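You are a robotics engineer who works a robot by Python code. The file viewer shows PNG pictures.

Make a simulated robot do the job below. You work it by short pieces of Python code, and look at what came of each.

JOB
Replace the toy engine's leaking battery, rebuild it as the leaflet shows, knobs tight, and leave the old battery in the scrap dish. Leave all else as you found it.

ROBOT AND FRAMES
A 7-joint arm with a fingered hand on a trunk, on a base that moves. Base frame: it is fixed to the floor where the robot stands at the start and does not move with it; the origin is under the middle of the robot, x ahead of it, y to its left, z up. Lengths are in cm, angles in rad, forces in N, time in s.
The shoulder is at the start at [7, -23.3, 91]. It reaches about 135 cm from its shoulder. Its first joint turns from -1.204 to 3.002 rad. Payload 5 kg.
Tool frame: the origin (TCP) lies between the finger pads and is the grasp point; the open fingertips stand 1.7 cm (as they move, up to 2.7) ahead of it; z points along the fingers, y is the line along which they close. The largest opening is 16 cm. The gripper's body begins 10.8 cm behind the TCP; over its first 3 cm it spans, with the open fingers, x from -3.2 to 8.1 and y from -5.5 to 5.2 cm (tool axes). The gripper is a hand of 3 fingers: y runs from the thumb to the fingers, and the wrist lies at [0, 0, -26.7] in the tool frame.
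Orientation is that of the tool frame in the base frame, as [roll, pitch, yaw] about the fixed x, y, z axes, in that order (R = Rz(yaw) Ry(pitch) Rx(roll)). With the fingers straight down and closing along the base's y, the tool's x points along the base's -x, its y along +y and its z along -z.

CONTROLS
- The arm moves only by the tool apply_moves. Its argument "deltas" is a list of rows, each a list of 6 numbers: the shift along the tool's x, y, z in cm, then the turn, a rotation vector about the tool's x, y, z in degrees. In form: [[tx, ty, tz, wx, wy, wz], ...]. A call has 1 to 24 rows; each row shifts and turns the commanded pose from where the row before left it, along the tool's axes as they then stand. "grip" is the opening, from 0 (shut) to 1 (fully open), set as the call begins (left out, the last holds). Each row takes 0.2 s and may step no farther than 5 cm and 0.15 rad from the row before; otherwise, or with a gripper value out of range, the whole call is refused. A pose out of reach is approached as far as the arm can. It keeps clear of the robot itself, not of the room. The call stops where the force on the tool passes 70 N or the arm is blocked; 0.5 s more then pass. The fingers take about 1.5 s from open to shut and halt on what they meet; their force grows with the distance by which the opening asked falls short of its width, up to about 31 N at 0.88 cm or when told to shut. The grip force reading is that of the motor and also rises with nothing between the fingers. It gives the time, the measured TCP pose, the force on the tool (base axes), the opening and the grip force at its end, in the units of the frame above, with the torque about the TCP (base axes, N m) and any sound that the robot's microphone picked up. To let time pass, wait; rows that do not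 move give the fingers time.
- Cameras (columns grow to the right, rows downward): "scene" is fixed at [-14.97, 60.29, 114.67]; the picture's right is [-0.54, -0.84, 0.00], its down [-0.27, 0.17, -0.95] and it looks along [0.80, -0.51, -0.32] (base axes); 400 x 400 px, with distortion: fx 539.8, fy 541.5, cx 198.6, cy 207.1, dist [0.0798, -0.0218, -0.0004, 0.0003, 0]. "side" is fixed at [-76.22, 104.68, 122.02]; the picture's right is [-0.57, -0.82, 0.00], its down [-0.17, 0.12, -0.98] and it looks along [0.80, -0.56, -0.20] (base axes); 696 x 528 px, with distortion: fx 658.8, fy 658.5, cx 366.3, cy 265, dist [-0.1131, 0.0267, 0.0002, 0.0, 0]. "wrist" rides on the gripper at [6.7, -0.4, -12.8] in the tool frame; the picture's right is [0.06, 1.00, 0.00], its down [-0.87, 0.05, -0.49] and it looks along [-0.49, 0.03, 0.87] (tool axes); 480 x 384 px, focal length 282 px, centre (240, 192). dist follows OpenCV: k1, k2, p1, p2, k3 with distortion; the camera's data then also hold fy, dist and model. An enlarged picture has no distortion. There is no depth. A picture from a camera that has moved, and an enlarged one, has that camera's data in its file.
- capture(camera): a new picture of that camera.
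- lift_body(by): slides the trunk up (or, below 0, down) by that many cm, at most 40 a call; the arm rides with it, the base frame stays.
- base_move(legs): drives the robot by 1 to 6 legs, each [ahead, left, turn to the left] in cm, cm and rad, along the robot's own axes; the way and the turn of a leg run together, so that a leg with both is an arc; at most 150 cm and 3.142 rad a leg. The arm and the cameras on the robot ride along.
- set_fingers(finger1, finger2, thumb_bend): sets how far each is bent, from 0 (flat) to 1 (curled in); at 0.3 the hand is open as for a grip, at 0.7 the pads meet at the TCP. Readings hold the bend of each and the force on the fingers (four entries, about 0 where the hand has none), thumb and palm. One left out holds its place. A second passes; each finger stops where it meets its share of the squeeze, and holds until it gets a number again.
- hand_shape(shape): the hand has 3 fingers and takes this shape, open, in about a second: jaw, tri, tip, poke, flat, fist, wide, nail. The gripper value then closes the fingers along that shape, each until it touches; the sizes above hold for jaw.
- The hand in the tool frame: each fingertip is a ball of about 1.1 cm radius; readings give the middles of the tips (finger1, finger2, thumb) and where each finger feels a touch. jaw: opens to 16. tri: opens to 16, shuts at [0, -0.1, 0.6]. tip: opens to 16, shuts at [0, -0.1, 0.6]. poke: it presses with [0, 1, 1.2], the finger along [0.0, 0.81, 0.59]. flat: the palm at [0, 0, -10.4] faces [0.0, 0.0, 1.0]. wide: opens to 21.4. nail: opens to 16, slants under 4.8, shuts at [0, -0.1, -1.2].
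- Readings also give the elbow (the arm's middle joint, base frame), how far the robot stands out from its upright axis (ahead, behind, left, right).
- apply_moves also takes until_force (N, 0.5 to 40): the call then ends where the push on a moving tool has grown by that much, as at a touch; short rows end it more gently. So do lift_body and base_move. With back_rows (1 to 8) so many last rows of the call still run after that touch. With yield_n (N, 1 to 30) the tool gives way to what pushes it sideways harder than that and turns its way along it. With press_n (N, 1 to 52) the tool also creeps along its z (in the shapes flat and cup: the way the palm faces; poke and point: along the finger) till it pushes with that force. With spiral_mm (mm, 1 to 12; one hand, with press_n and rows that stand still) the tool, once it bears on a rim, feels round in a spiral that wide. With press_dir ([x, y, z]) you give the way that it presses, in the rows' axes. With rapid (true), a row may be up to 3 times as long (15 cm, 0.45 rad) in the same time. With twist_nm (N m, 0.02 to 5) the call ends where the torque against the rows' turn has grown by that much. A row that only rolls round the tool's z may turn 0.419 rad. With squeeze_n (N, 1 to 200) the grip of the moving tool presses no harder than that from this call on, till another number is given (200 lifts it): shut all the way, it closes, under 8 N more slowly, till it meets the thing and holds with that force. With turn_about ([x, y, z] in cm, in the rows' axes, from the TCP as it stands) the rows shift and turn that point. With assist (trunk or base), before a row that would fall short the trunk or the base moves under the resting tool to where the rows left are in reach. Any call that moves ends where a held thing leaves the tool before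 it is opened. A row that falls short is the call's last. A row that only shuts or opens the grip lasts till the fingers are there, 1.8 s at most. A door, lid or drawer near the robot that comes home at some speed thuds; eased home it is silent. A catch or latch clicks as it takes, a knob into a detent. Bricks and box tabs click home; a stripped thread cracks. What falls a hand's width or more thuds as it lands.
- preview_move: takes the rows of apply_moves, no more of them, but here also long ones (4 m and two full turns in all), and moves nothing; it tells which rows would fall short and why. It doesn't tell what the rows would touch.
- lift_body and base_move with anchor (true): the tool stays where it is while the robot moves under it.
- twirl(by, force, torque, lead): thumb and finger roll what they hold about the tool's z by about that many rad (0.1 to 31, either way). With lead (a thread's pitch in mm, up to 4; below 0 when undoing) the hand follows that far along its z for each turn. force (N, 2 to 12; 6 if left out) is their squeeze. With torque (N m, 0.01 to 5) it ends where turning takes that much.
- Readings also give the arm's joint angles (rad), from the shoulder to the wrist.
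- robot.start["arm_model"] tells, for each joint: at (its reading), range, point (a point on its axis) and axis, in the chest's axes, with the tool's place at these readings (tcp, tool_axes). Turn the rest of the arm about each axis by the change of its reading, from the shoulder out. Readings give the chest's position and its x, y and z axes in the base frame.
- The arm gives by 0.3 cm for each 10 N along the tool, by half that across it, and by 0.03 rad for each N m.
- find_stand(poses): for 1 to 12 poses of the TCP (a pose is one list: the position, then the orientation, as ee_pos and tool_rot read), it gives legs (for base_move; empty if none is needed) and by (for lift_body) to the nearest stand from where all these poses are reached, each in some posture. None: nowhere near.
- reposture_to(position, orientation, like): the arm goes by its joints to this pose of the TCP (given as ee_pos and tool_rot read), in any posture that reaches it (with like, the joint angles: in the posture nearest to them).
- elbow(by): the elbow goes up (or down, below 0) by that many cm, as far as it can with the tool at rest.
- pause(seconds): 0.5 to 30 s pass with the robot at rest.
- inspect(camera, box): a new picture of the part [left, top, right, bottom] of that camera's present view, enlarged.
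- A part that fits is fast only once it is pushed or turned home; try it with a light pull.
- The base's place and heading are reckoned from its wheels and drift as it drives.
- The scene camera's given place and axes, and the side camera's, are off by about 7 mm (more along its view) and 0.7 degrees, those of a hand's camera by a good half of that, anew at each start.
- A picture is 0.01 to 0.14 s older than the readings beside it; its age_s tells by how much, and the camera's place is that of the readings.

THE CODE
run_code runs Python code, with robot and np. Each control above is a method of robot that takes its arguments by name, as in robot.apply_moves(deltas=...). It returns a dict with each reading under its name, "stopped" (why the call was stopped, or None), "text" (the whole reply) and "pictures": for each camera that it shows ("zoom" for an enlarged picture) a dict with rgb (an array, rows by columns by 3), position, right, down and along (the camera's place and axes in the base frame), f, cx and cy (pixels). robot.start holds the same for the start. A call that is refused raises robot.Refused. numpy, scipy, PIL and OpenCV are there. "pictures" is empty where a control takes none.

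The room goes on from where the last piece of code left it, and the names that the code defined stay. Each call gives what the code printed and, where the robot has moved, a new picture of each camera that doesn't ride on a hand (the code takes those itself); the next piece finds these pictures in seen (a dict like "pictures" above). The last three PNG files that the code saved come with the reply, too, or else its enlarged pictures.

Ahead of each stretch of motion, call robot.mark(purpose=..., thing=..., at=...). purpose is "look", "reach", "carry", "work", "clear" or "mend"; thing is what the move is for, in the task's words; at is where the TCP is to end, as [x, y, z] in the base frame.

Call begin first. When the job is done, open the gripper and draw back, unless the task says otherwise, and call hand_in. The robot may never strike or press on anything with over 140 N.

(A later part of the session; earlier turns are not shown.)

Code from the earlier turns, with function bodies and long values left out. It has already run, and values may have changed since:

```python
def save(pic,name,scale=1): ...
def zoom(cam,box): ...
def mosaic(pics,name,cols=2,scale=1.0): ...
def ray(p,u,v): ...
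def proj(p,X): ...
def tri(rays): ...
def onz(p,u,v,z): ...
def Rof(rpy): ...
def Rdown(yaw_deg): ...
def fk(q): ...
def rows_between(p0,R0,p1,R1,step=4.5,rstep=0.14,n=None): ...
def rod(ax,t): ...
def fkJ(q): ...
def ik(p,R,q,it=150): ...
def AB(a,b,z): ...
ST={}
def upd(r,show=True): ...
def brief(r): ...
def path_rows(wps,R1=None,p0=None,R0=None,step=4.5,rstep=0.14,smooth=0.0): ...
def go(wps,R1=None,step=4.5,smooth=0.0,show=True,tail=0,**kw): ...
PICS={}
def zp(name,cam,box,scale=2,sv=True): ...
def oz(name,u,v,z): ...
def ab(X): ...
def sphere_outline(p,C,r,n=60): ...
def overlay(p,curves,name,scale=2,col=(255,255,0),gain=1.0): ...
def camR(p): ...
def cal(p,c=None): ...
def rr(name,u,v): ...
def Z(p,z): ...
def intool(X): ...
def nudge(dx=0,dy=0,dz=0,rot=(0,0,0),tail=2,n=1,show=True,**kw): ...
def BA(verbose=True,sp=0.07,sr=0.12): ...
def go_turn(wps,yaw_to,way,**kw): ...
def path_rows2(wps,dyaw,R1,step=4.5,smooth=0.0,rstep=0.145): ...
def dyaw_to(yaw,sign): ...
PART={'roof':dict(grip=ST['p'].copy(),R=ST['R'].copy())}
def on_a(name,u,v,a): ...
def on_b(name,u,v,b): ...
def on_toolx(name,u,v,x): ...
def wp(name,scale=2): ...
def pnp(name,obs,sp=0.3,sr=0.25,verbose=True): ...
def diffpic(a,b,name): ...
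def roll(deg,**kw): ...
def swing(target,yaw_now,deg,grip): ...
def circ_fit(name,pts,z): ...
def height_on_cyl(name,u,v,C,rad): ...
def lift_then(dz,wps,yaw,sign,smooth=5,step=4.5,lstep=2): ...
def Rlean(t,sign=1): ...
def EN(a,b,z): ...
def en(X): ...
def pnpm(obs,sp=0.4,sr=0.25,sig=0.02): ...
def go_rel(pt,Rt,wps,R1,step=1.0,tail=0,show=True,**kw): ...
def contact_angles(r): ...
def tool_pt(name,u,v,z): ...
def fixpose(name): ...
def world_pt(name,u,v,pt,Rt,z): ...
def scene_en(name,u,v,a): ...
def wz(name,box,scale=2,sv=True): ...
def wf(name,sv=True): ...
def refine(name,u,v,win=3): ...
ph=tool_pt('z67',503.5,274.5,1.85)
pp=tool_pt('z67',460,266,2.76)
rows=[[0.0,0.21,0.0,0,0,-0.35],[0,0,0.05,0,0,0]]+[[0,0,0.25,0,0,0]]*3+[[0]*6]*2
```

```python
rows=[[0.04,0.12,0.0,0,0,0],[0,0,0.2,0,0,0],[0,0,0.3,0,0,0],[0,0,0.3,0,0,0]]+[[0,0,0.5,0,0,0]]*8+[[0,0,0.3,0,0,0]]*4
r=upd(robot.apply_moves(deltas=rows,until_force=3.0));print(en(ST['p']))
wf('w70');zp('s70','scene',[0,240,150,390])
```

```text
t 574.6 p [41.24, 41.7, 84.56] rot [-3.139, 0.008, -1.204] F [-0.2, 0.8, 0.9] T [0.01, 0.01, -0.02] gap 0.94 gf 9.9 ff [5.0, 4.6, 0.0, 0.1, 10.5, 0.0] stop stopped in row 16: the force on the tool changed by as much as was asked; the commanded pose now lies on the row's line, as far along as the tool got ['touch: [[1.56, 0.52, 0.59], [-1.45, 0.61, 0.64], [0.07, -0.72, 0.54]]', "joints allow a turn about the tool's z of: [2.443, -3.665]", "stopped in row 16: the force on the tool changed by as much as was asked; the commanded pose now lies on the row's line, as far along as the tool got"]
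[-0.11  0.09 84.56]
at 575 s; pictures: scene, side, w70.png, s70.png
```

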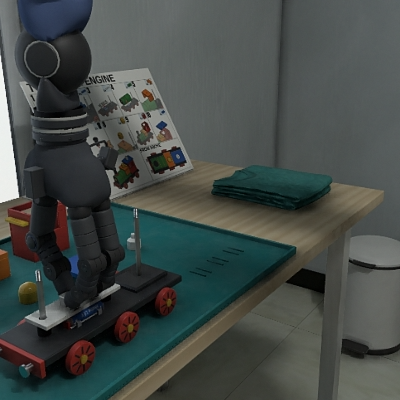

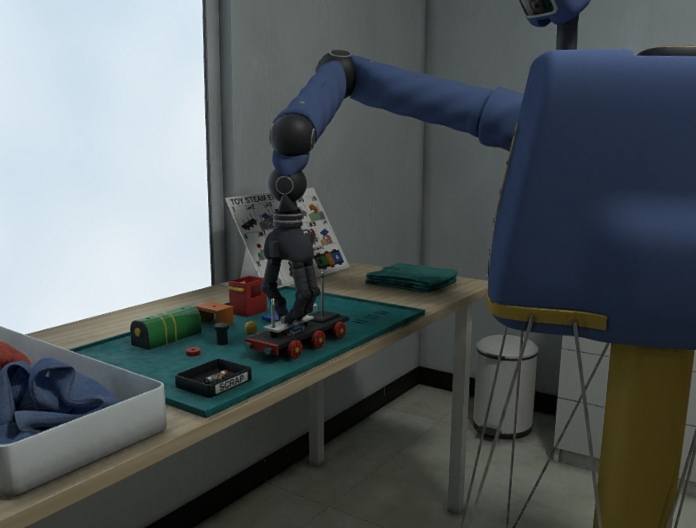

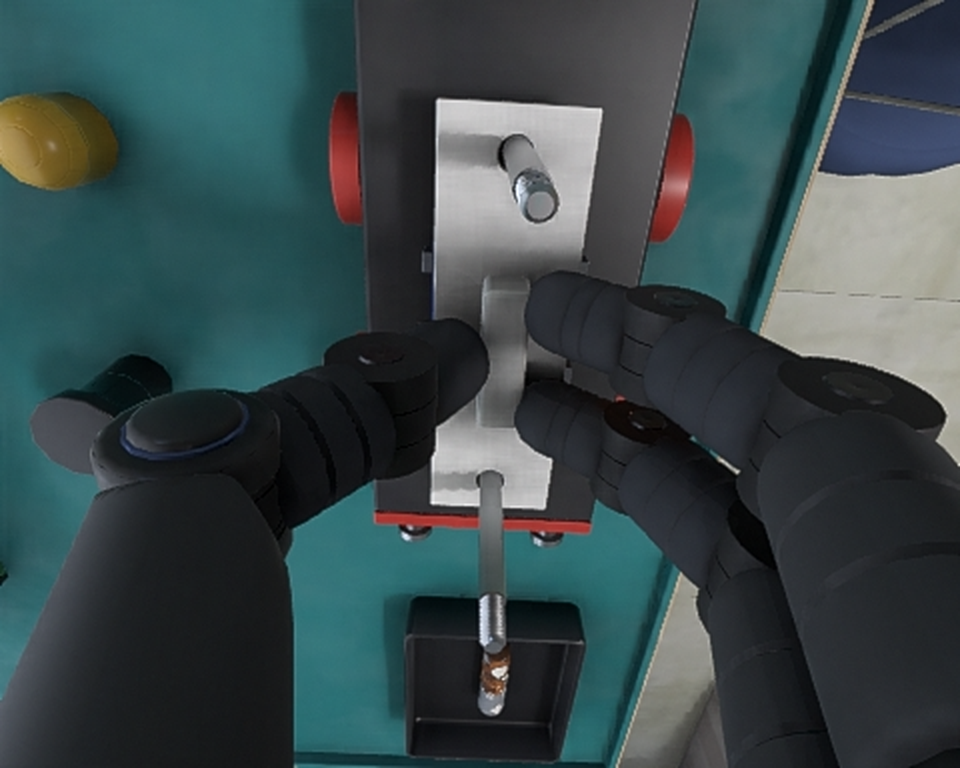

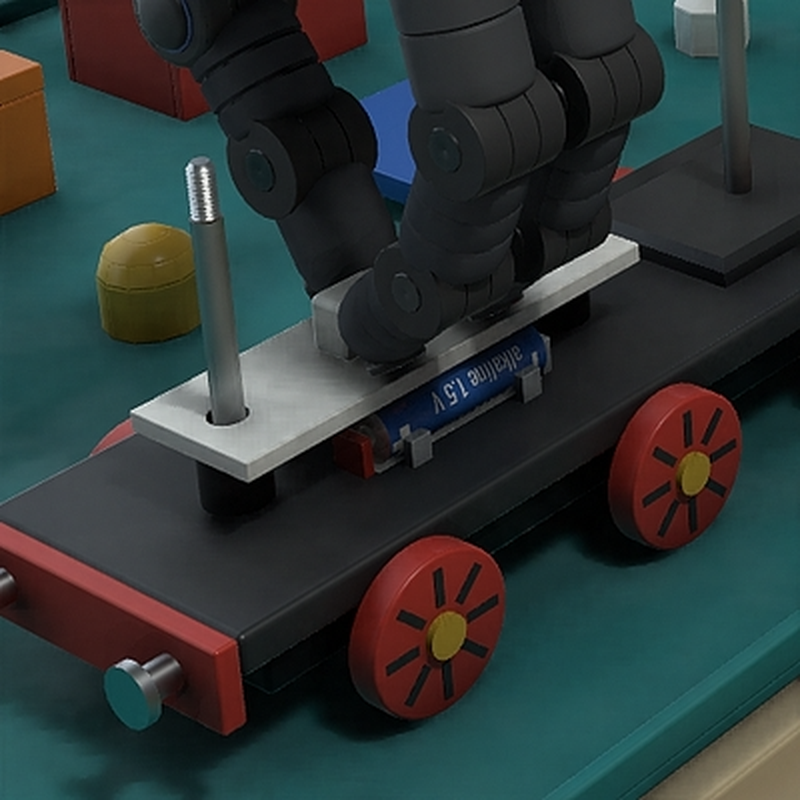

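```python
robot.mark(purpose='clear',thing='battery cover',at=list(map(float,Z(ST['p'],87.5))))
r=upd(robot.apply_moves(deltas=[[0]*6,[0,0,-0.5,0,0,0],[0,0,-1.2,0,0,0],[0,0,-1.5,0,0,0]],grip=0.13),False)
pk=PART['boiler']['park']
robot.mark(purpose='reach',thing='boiler',at=list(map(float,pk)))
r=go([Z(ST['p'],93),Z(pk,92),Z(pk,85.5)],Rdown(291.35),smooth=4,grip=0.56,tail=2)
print(ab(ST['p']))
wf('w71');save(PICS['boiler_p'],'a.png',2);zp('s71','scene',[0,220,170,390])
```

```text
t 578.8 p [62.54, 60.77, 85.42] rot [-3.141, 0.001, -1.203] F [0.2, -0.1, 0.0] T [0.05, 0.0, 0.03] gap 8.94 gf 0.0 ff [0.0, 0.1, 0.1, 0.0, 0.1, 0.1] stop None ['mean force: [0.03, 0.36, -0.58]', "joints allow a turn about the tool's z of: [3.142, -3.316]"]
[80.52 33.48 85.42]
at 579 s; pictures: scene, side, w71.png, a.png, s71.png
```

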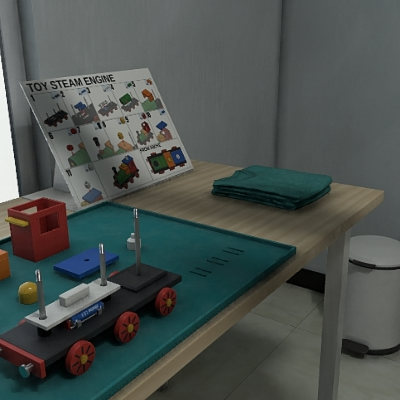

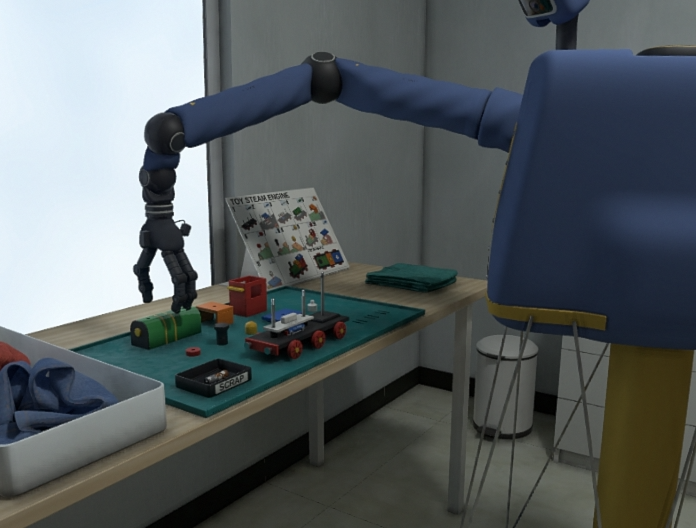

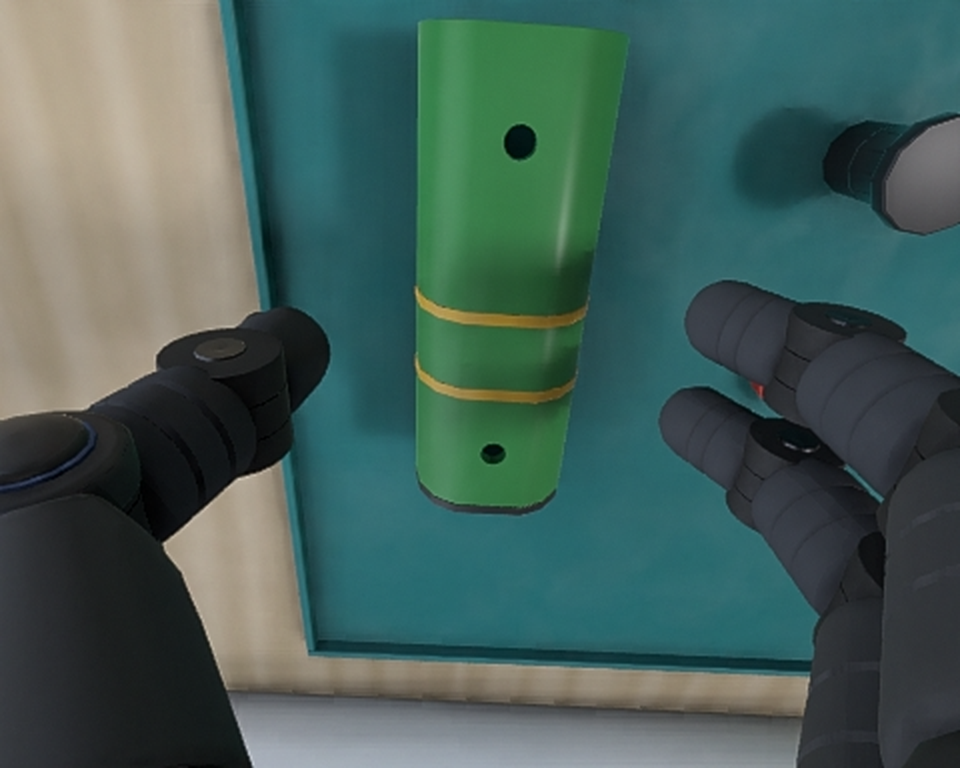

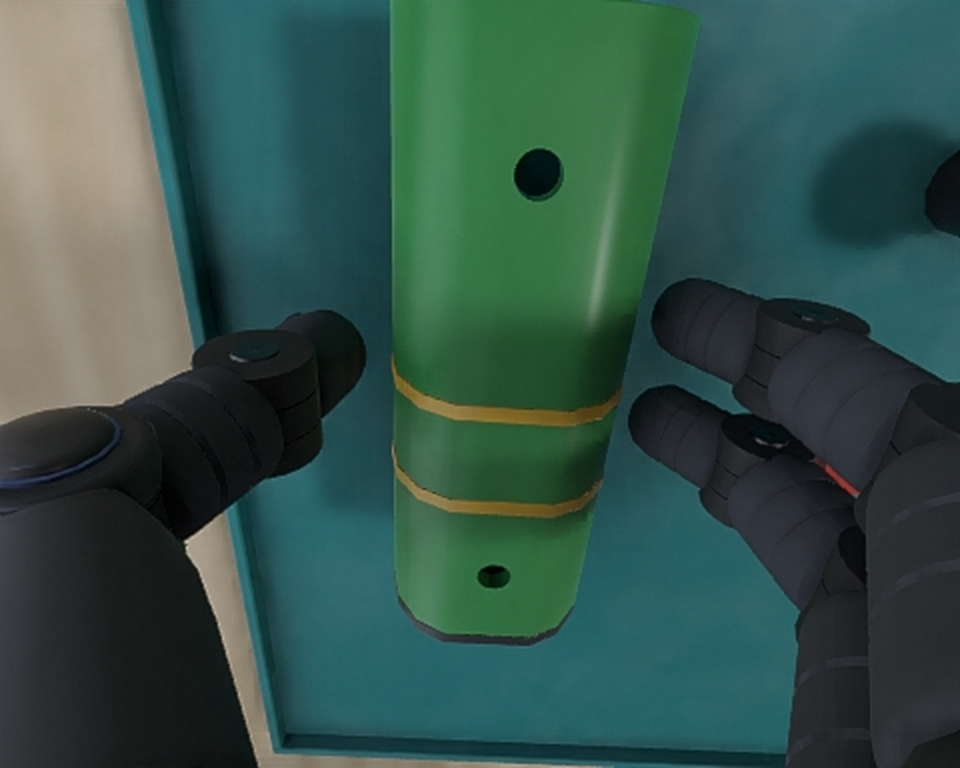

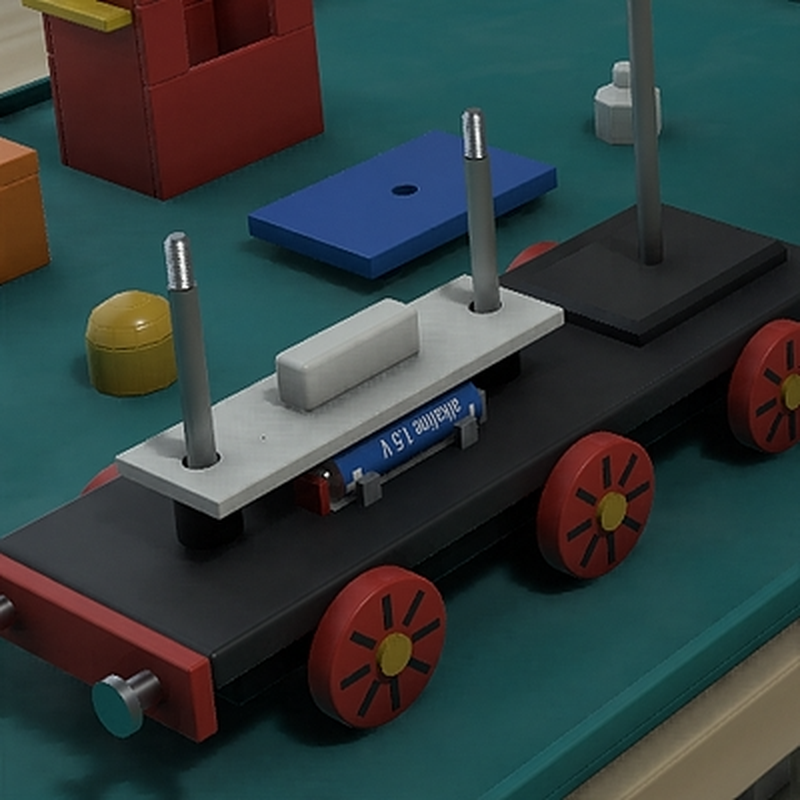

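```python
zt=ST['p'][2]-82.47
a=tool_pt('w71',519.5,142,zt);b=tool_pt('w71',492.5,453.5,zt);print(a,b,np.linalg.norm(a-b))
a0=tool_pt('boiler_up',542,174,-2.48);b0=tool_pt('boiler_up',496,577,-2.48);print(a0,b0,np.linalg.norm(a0-b0))
a1=tool_pt('boiler_p',539,174,-2.48);b1=tool_pt('boiler_p',493,576.5,-2.48);print(a1,b1)
print(en(PICS['boiler_g']['tp']),en(PICS['boiler_up']['tp']))
save(PICS['boiler_up'],'a.png',2);save(PICS['boiler_g'],'b.png',2)
```

```text
[5.04 0.04 2.95] [-4.67  0.08  2.95] 9.710232671532157
[ 5.08  0.09 -2.48] [-4.55  0.06 -2.48] 9.62938811644533
[ 5.08  0.04 -2.48] [-4.54 -0.01 -2.48]
[ 0.2   0.13 84.15] [ 0.13  0.15 94.83]
at 579 s; pictures: a.png, b.png
```

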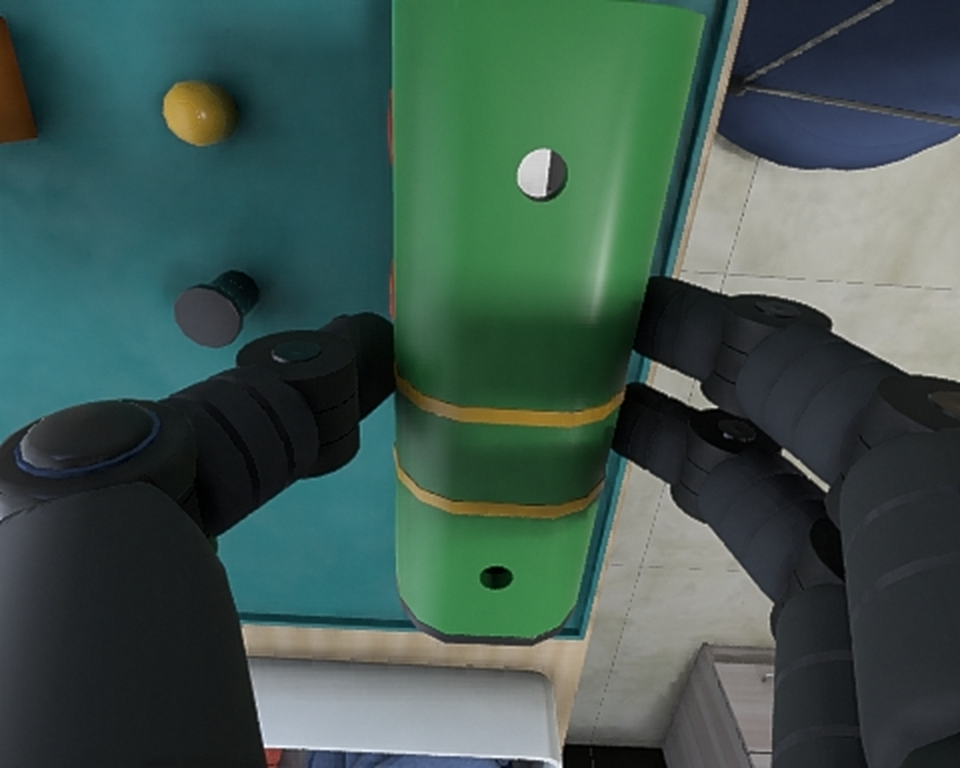

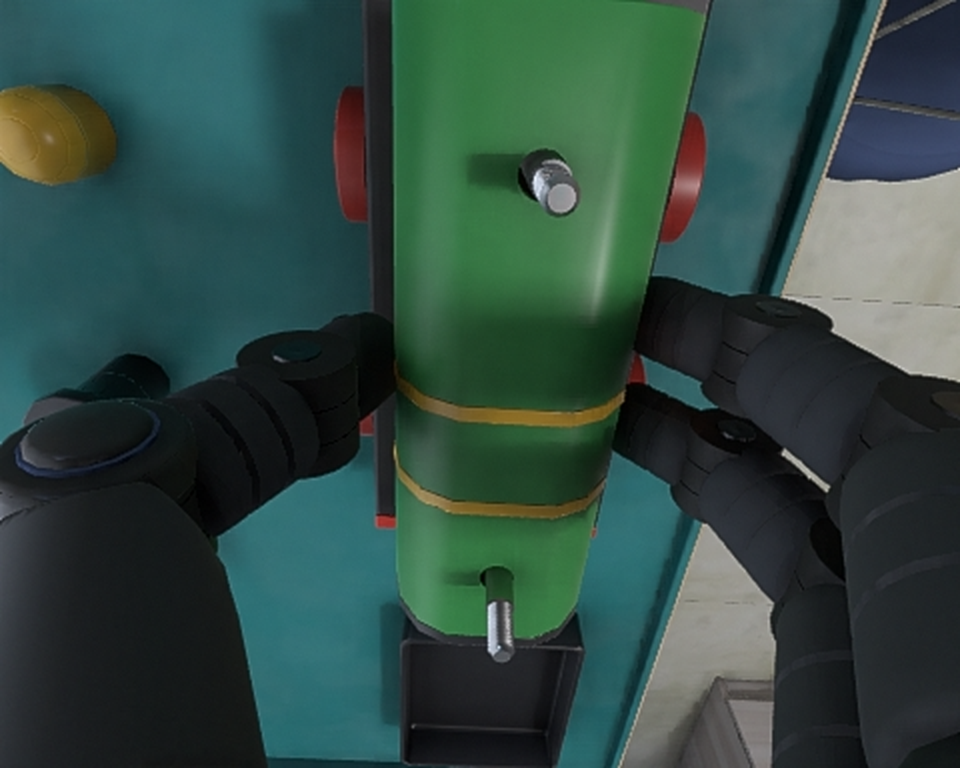

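```python
dz=ST['p'][2]-79.99
r=upd(robot.apply_moves(deltas=[[-0.03,0.02,dz*0.45,0,0,0],[0,0,dz*0.35,0,0,0],[0,0,dz*0.2,0,0,0],[0]*6],grip=0.47),False)
r=upd(robot.apply_moves(deltas=[[0]*6]*2,grip=0.0,squeeze_n=16));print(ab(ST['p']),contact_angles(r))
wf('w72')
```

```text
t 582.2 p [62.4, 60.86, 80.27] rot [-3.141, 0.001, -1.203] F [-0.1, 0.0, -0.3] T [-0.02, -0.03, 0.02] gap 5.22 gf 16.0 ff [7.6, 7.7, 0.0, 0.0, 15.4, 0.0] stop None ['mean force: [-0.15, 0.06, 0.26]', 'touch: [[1.51, 2.98, 0.63], [-1.54, 2.95, 0.64], [-0.03, -2.79, 0.4]]', "joints allow a turn about the tool's z of: [3.142, -3.316]"]
[80.42 33.62 80.27] [2.5, 6.8, -1.2]
at 582 s; pictures: scene, side, w72.png
```

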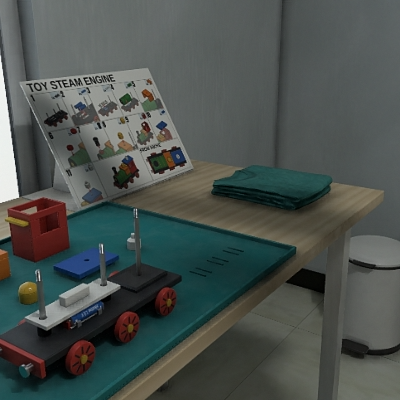

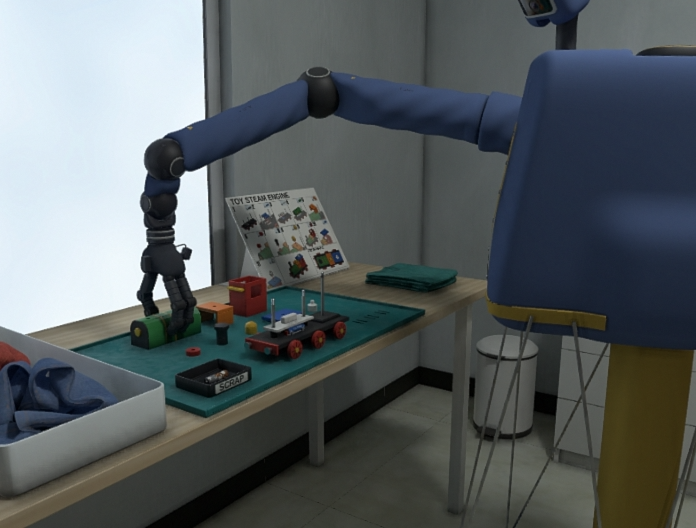

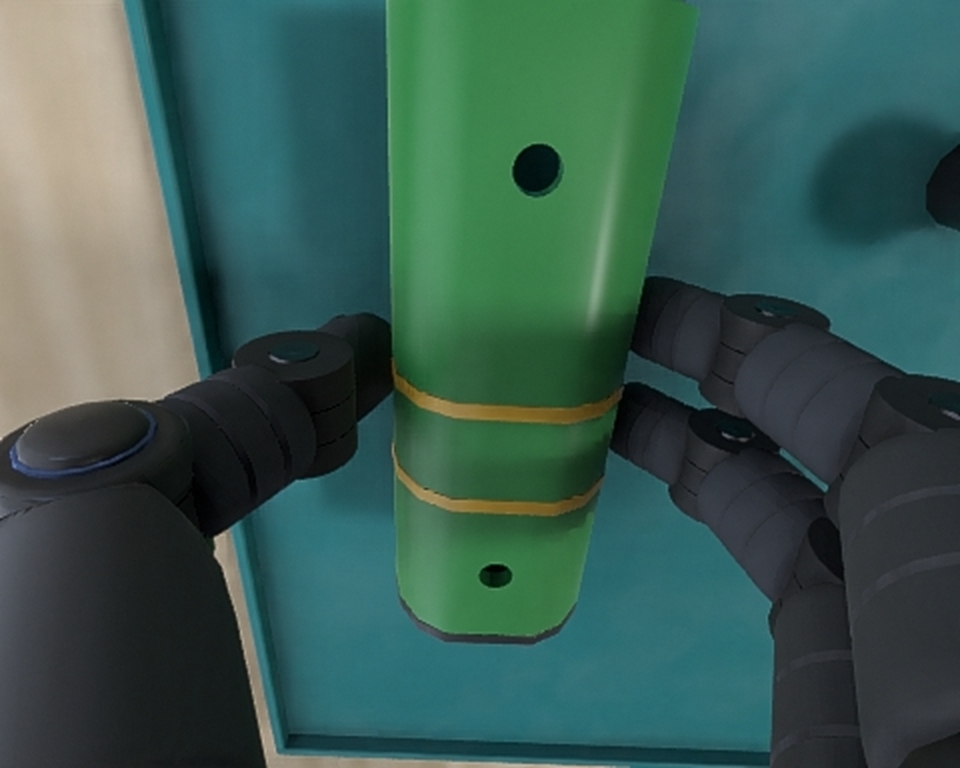

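```python
a=tool_pt('w72',537,169.5,-2.45);b=tool_pt('w72',495.5,575.5,-2.45);print(a,b,np.linalg.norm(a-b))
mid=(a+b)/2;ang=np.degrees(np.arctan2((a-b)[1],(a-b)[0]));print(mid,ang)
ta,tb=mid[1],mid[0]
robot.mark(purpose='carry',thing='boiler',at=list(map(float,EN(ta,tb,84.1))))
p0=ST['p'].copy()
rows=path_rows([p0+[0,0,1.6]],step=0.8)
ST['p']=p0+[0,0,1.6]
rows+=path_rows([Z(p0,95.0),EN(ta,tb,95.0),EN(ta,tb,90.0)],Rdown(291.4+ang),step=3.0,smooth=4)
ST['p']=p0
rows+=[[0,0,1.5,0,0,0],[0,0,0.9,0,0,0]]
print(len(rows))
r=upd(robot.apply_moves(deltas=rows+[[0]*6]*2))
print(en(ST['p']))
wf('w73');wz('z73',[220,50,320,130]);zp('s73','scene',[0,210,170,380])
```

```text
[ 5.14  0.   -2.45] [-4.53  0.05 -2.45] 9.672063828962196
[ 0.31  0.03 -2.45] -0.29018238420457865
19
t 586.5 p [41.34, 41.9, 87.49] rot [-3.141, -0.004, -1.196] F [0.1, 0.4, -0.8] T [0.0, -0.03, -0.03] gap 5.22 gf 15.8 ff [7.8, 7.7, 0.1, 0.0, 15.3, 0.0] stop None ['mean force: [-0.05, 0.1, -1.57]', 'touch: [[1.51, 2.88, 0.61], [-1.43, 2.89, 0.59], [0.07, -2.77, 0.3]]', "joints allow a turn about the tool's z of: [2.443, -3.665]"]
[ 0.06  0.24 87.49]
at 587 s; pictures: scene, side, w73.png, z73.png, s73.png
```

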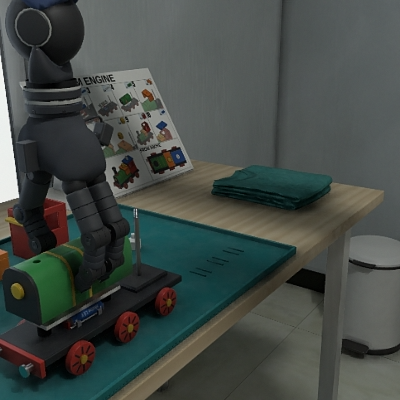

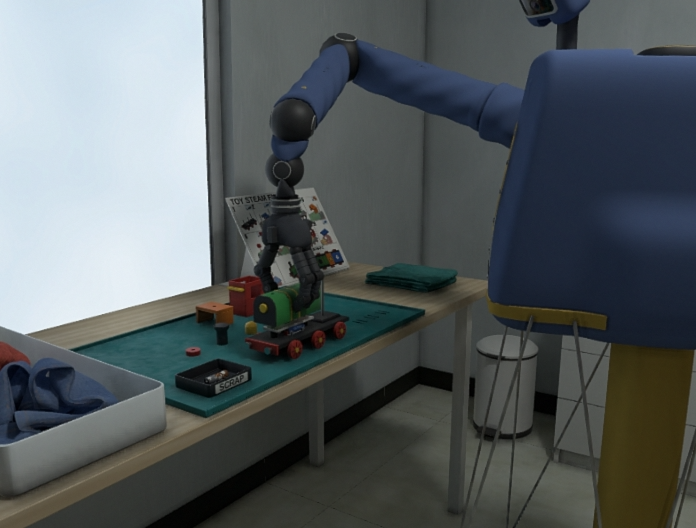

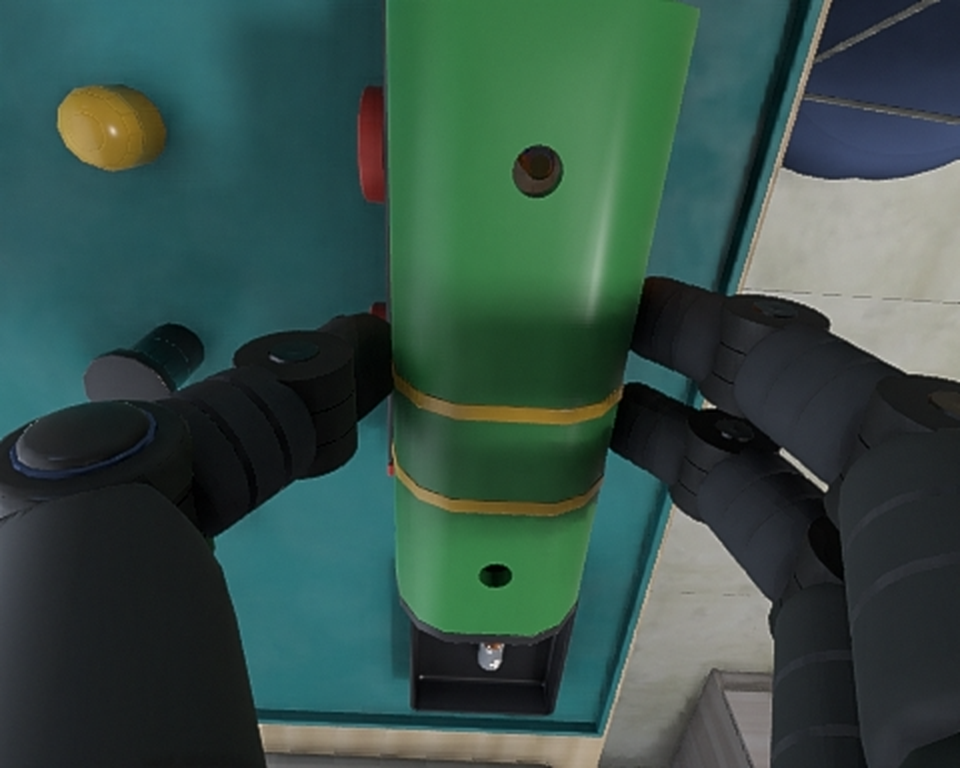

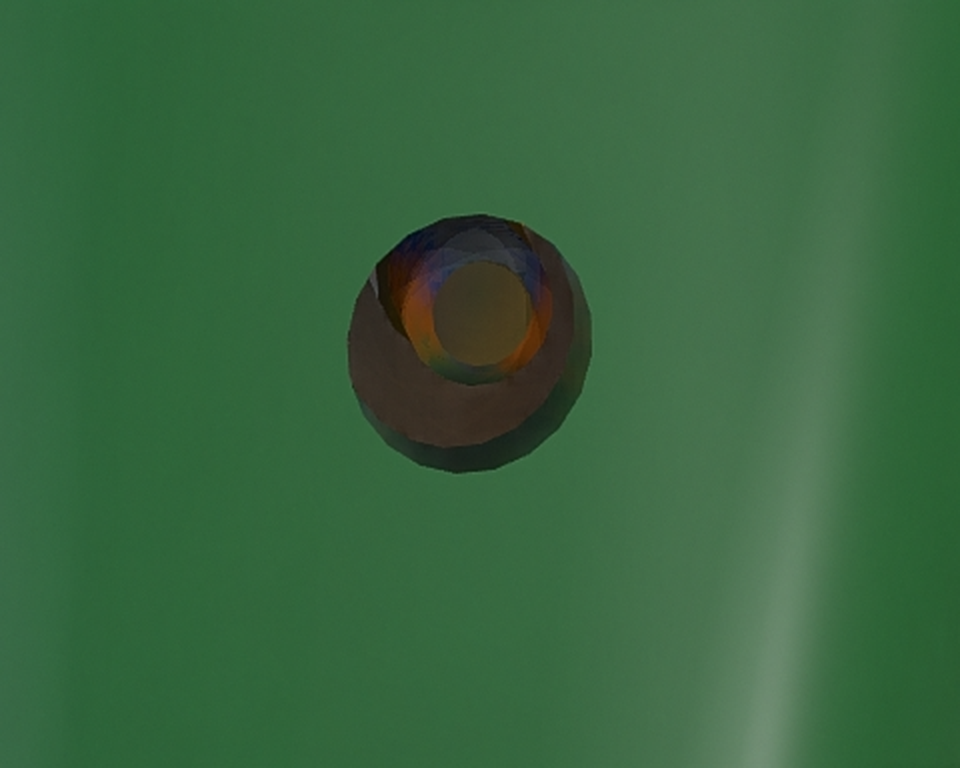

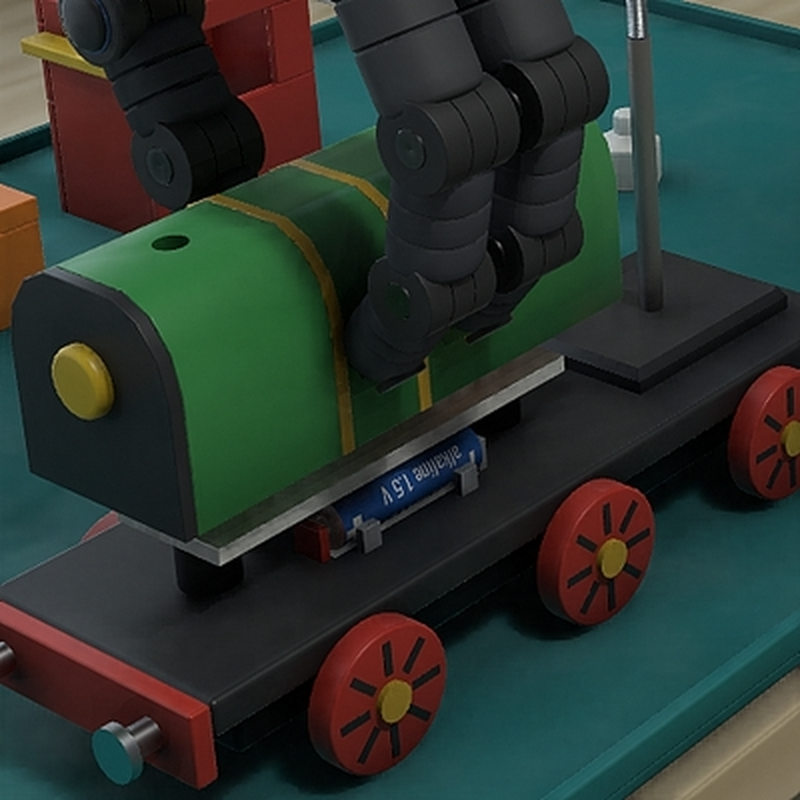

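```python
ph=tool_pt('z73',470,343,-2.45);pp=tool_pt('z73',481,314,87.5-88.6);print(ph,pp,pp-ph)
zp('s73b','scene',[15,240,75,300]);zp('d73','side',[262,280,322,325])
# front hole against the post's axis, seen from the two fixed cameras
def off_axis(name,u,v,axpts):
    o,d=rr(name,u,v);n=np.cross(rr(name,*axpts[0])[1],rr(name,*axpts[1])[1]);n/=np.linalg.norm(n)
    return n,o,d
print(en(PICS['z73']['tp']),np.degrees(np.arctan2(PICS['z73']['tR'][1,0],PICS['z73']['tR'][0,0]))%360)
```

```text
[ 5.11  0.03 -2.45] [ 5.03  0.2  -1.1 ] [-0.08  0.17  1.35]
[ 0.19  0.19 87.45] 291.64087695207814
at 587 s; pictures: s73b.png, d73.png
```

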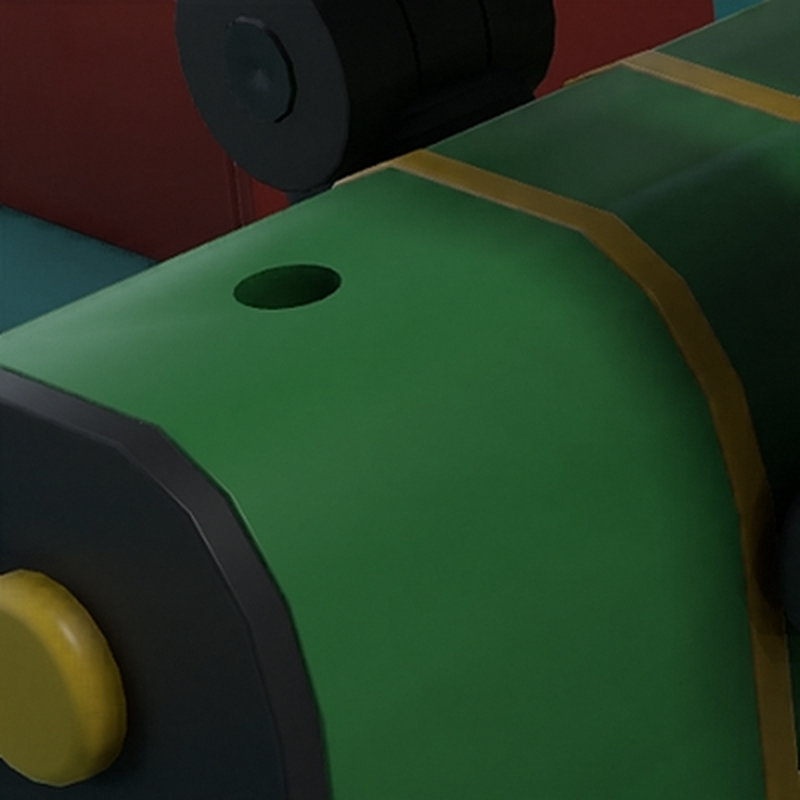

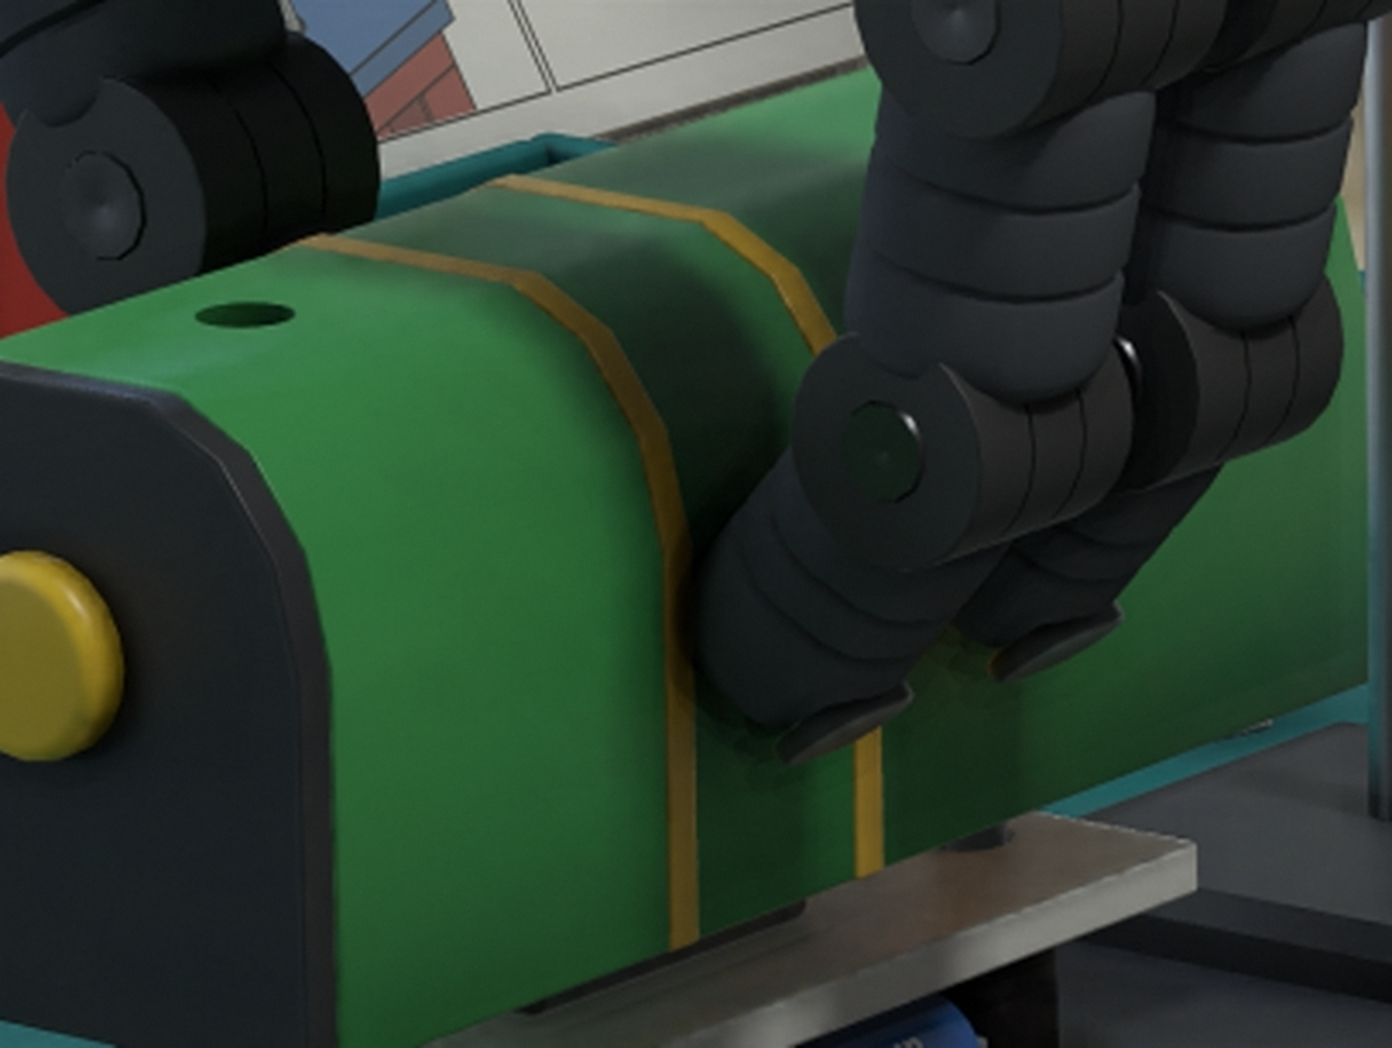

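```python
rows=[[-0.07,0.14,0.15,0,0,0]]+[[0,0,0.3,0,0,0]]*12
r=upd(robot.apply_moves(deltas=rows,until_force=3.0));print(en(ST['p']))
wf('w74');zp('s74','scene',[0,210,170,380])
```

```text
t 589.8 p [41.18, 41.83, 84.17] rot [3.141, -0.003, -1.196] F [0.3, 0.2, 0.8] T [0.0, 0.04, 0.0] gap 5.22 gf 15.7 ff [7.9, 8.1, 0.0, 0.0, 16.3, 0.0] stop stopped in row 13: the force on the tool changed by as much as was asked; the commanded pose now lies on the row's line, as far along as the tool got ['touch: [[1.51, 2.94, 0.59], [-1.49, 2.89, 0.6], [0.02, -2.77, 0.42]]', "joints allow a turn about the tool's z of: [2.443, -3.665]", "stopped in row 13: the force on the tool changed by as much as was asked; the commanded pose now lies on the row's line, as far along as the tool got"]
[-0.11  0.23 84.17]
at 590 s; pictures: scene, side, w74.png, s74.png
```

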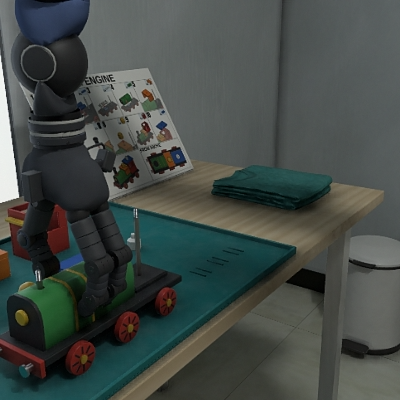

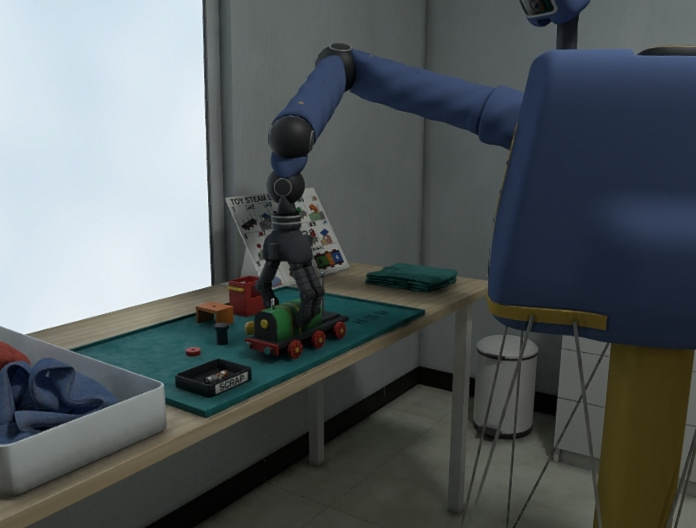

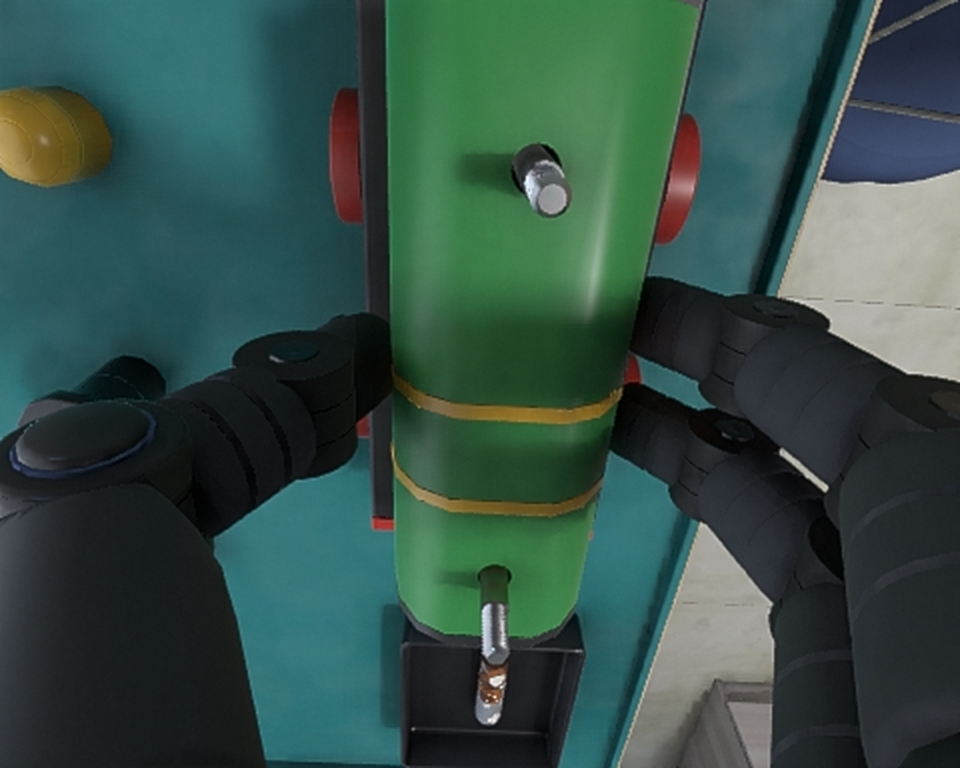

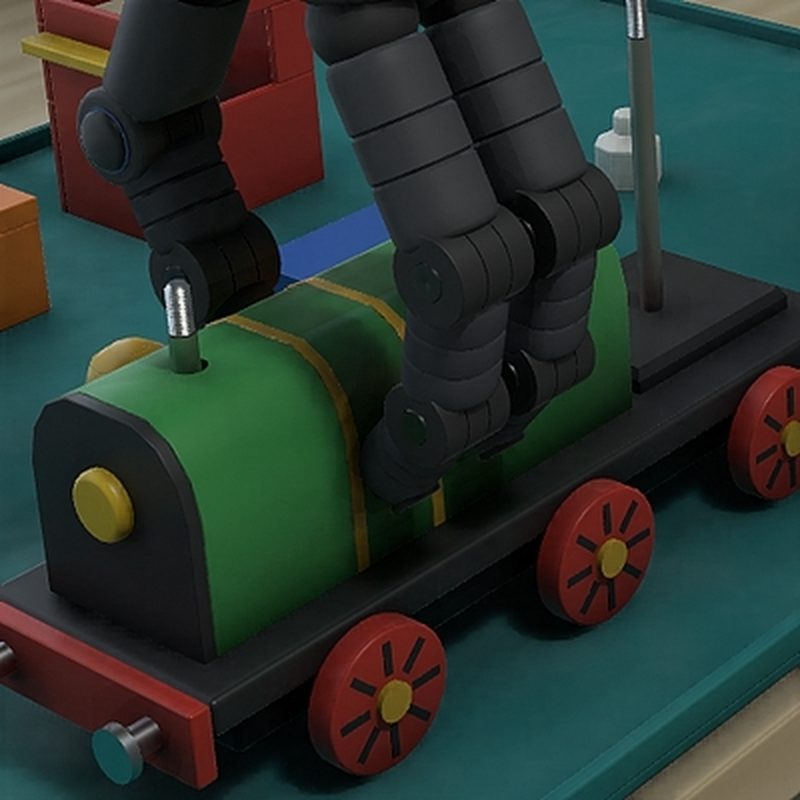

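```python
robot.mark(purpose='clear',thing='boiler',at=list(map(float,Z(ST['p'],88))))
r=upd(robot.apply_moves(deltas=[[0]*6,[0,0,-0.6,0,0,0],[0,0,-1.4,0,0,0],[0,0,-2,0,0,0]],grip=0.47),False)
pk=PART['tank']['park']
robot.mark(purpose='reach',thing='tank',at=list(map(float,pk)))
r=go([Z(ST['p'],93),Z(pk,91),Z(pk,84.0)],Rdown(291.35),smooth=4,grip=0.6,tail=2)
print(ab(ST['p']))
wf('w75');save(PICS['tank_g'],'a.png',2);save(PICS['tank_up'],'b.png',2)
```

```text
t 594.6 p [68.1, 47.32, 84.07] rot [-3.141, -0.004, -1.196] F [-0.5, 1.0, -0.2] T [-0.01, 0.01, 0.02] gap 9.41 gf 0.1 ff [0.0, 0.0, 0.0, 0.0, 0.0, 0.0] stop None ['mean force: [0.21, 0.21, -0.73]', "joints allow a turn about the tool's z of: [3.142, -3.142]"]
[80.74 18.93 84.07]
at 595 s; pictures: scene, side, w75.png, a.png, b.png
```

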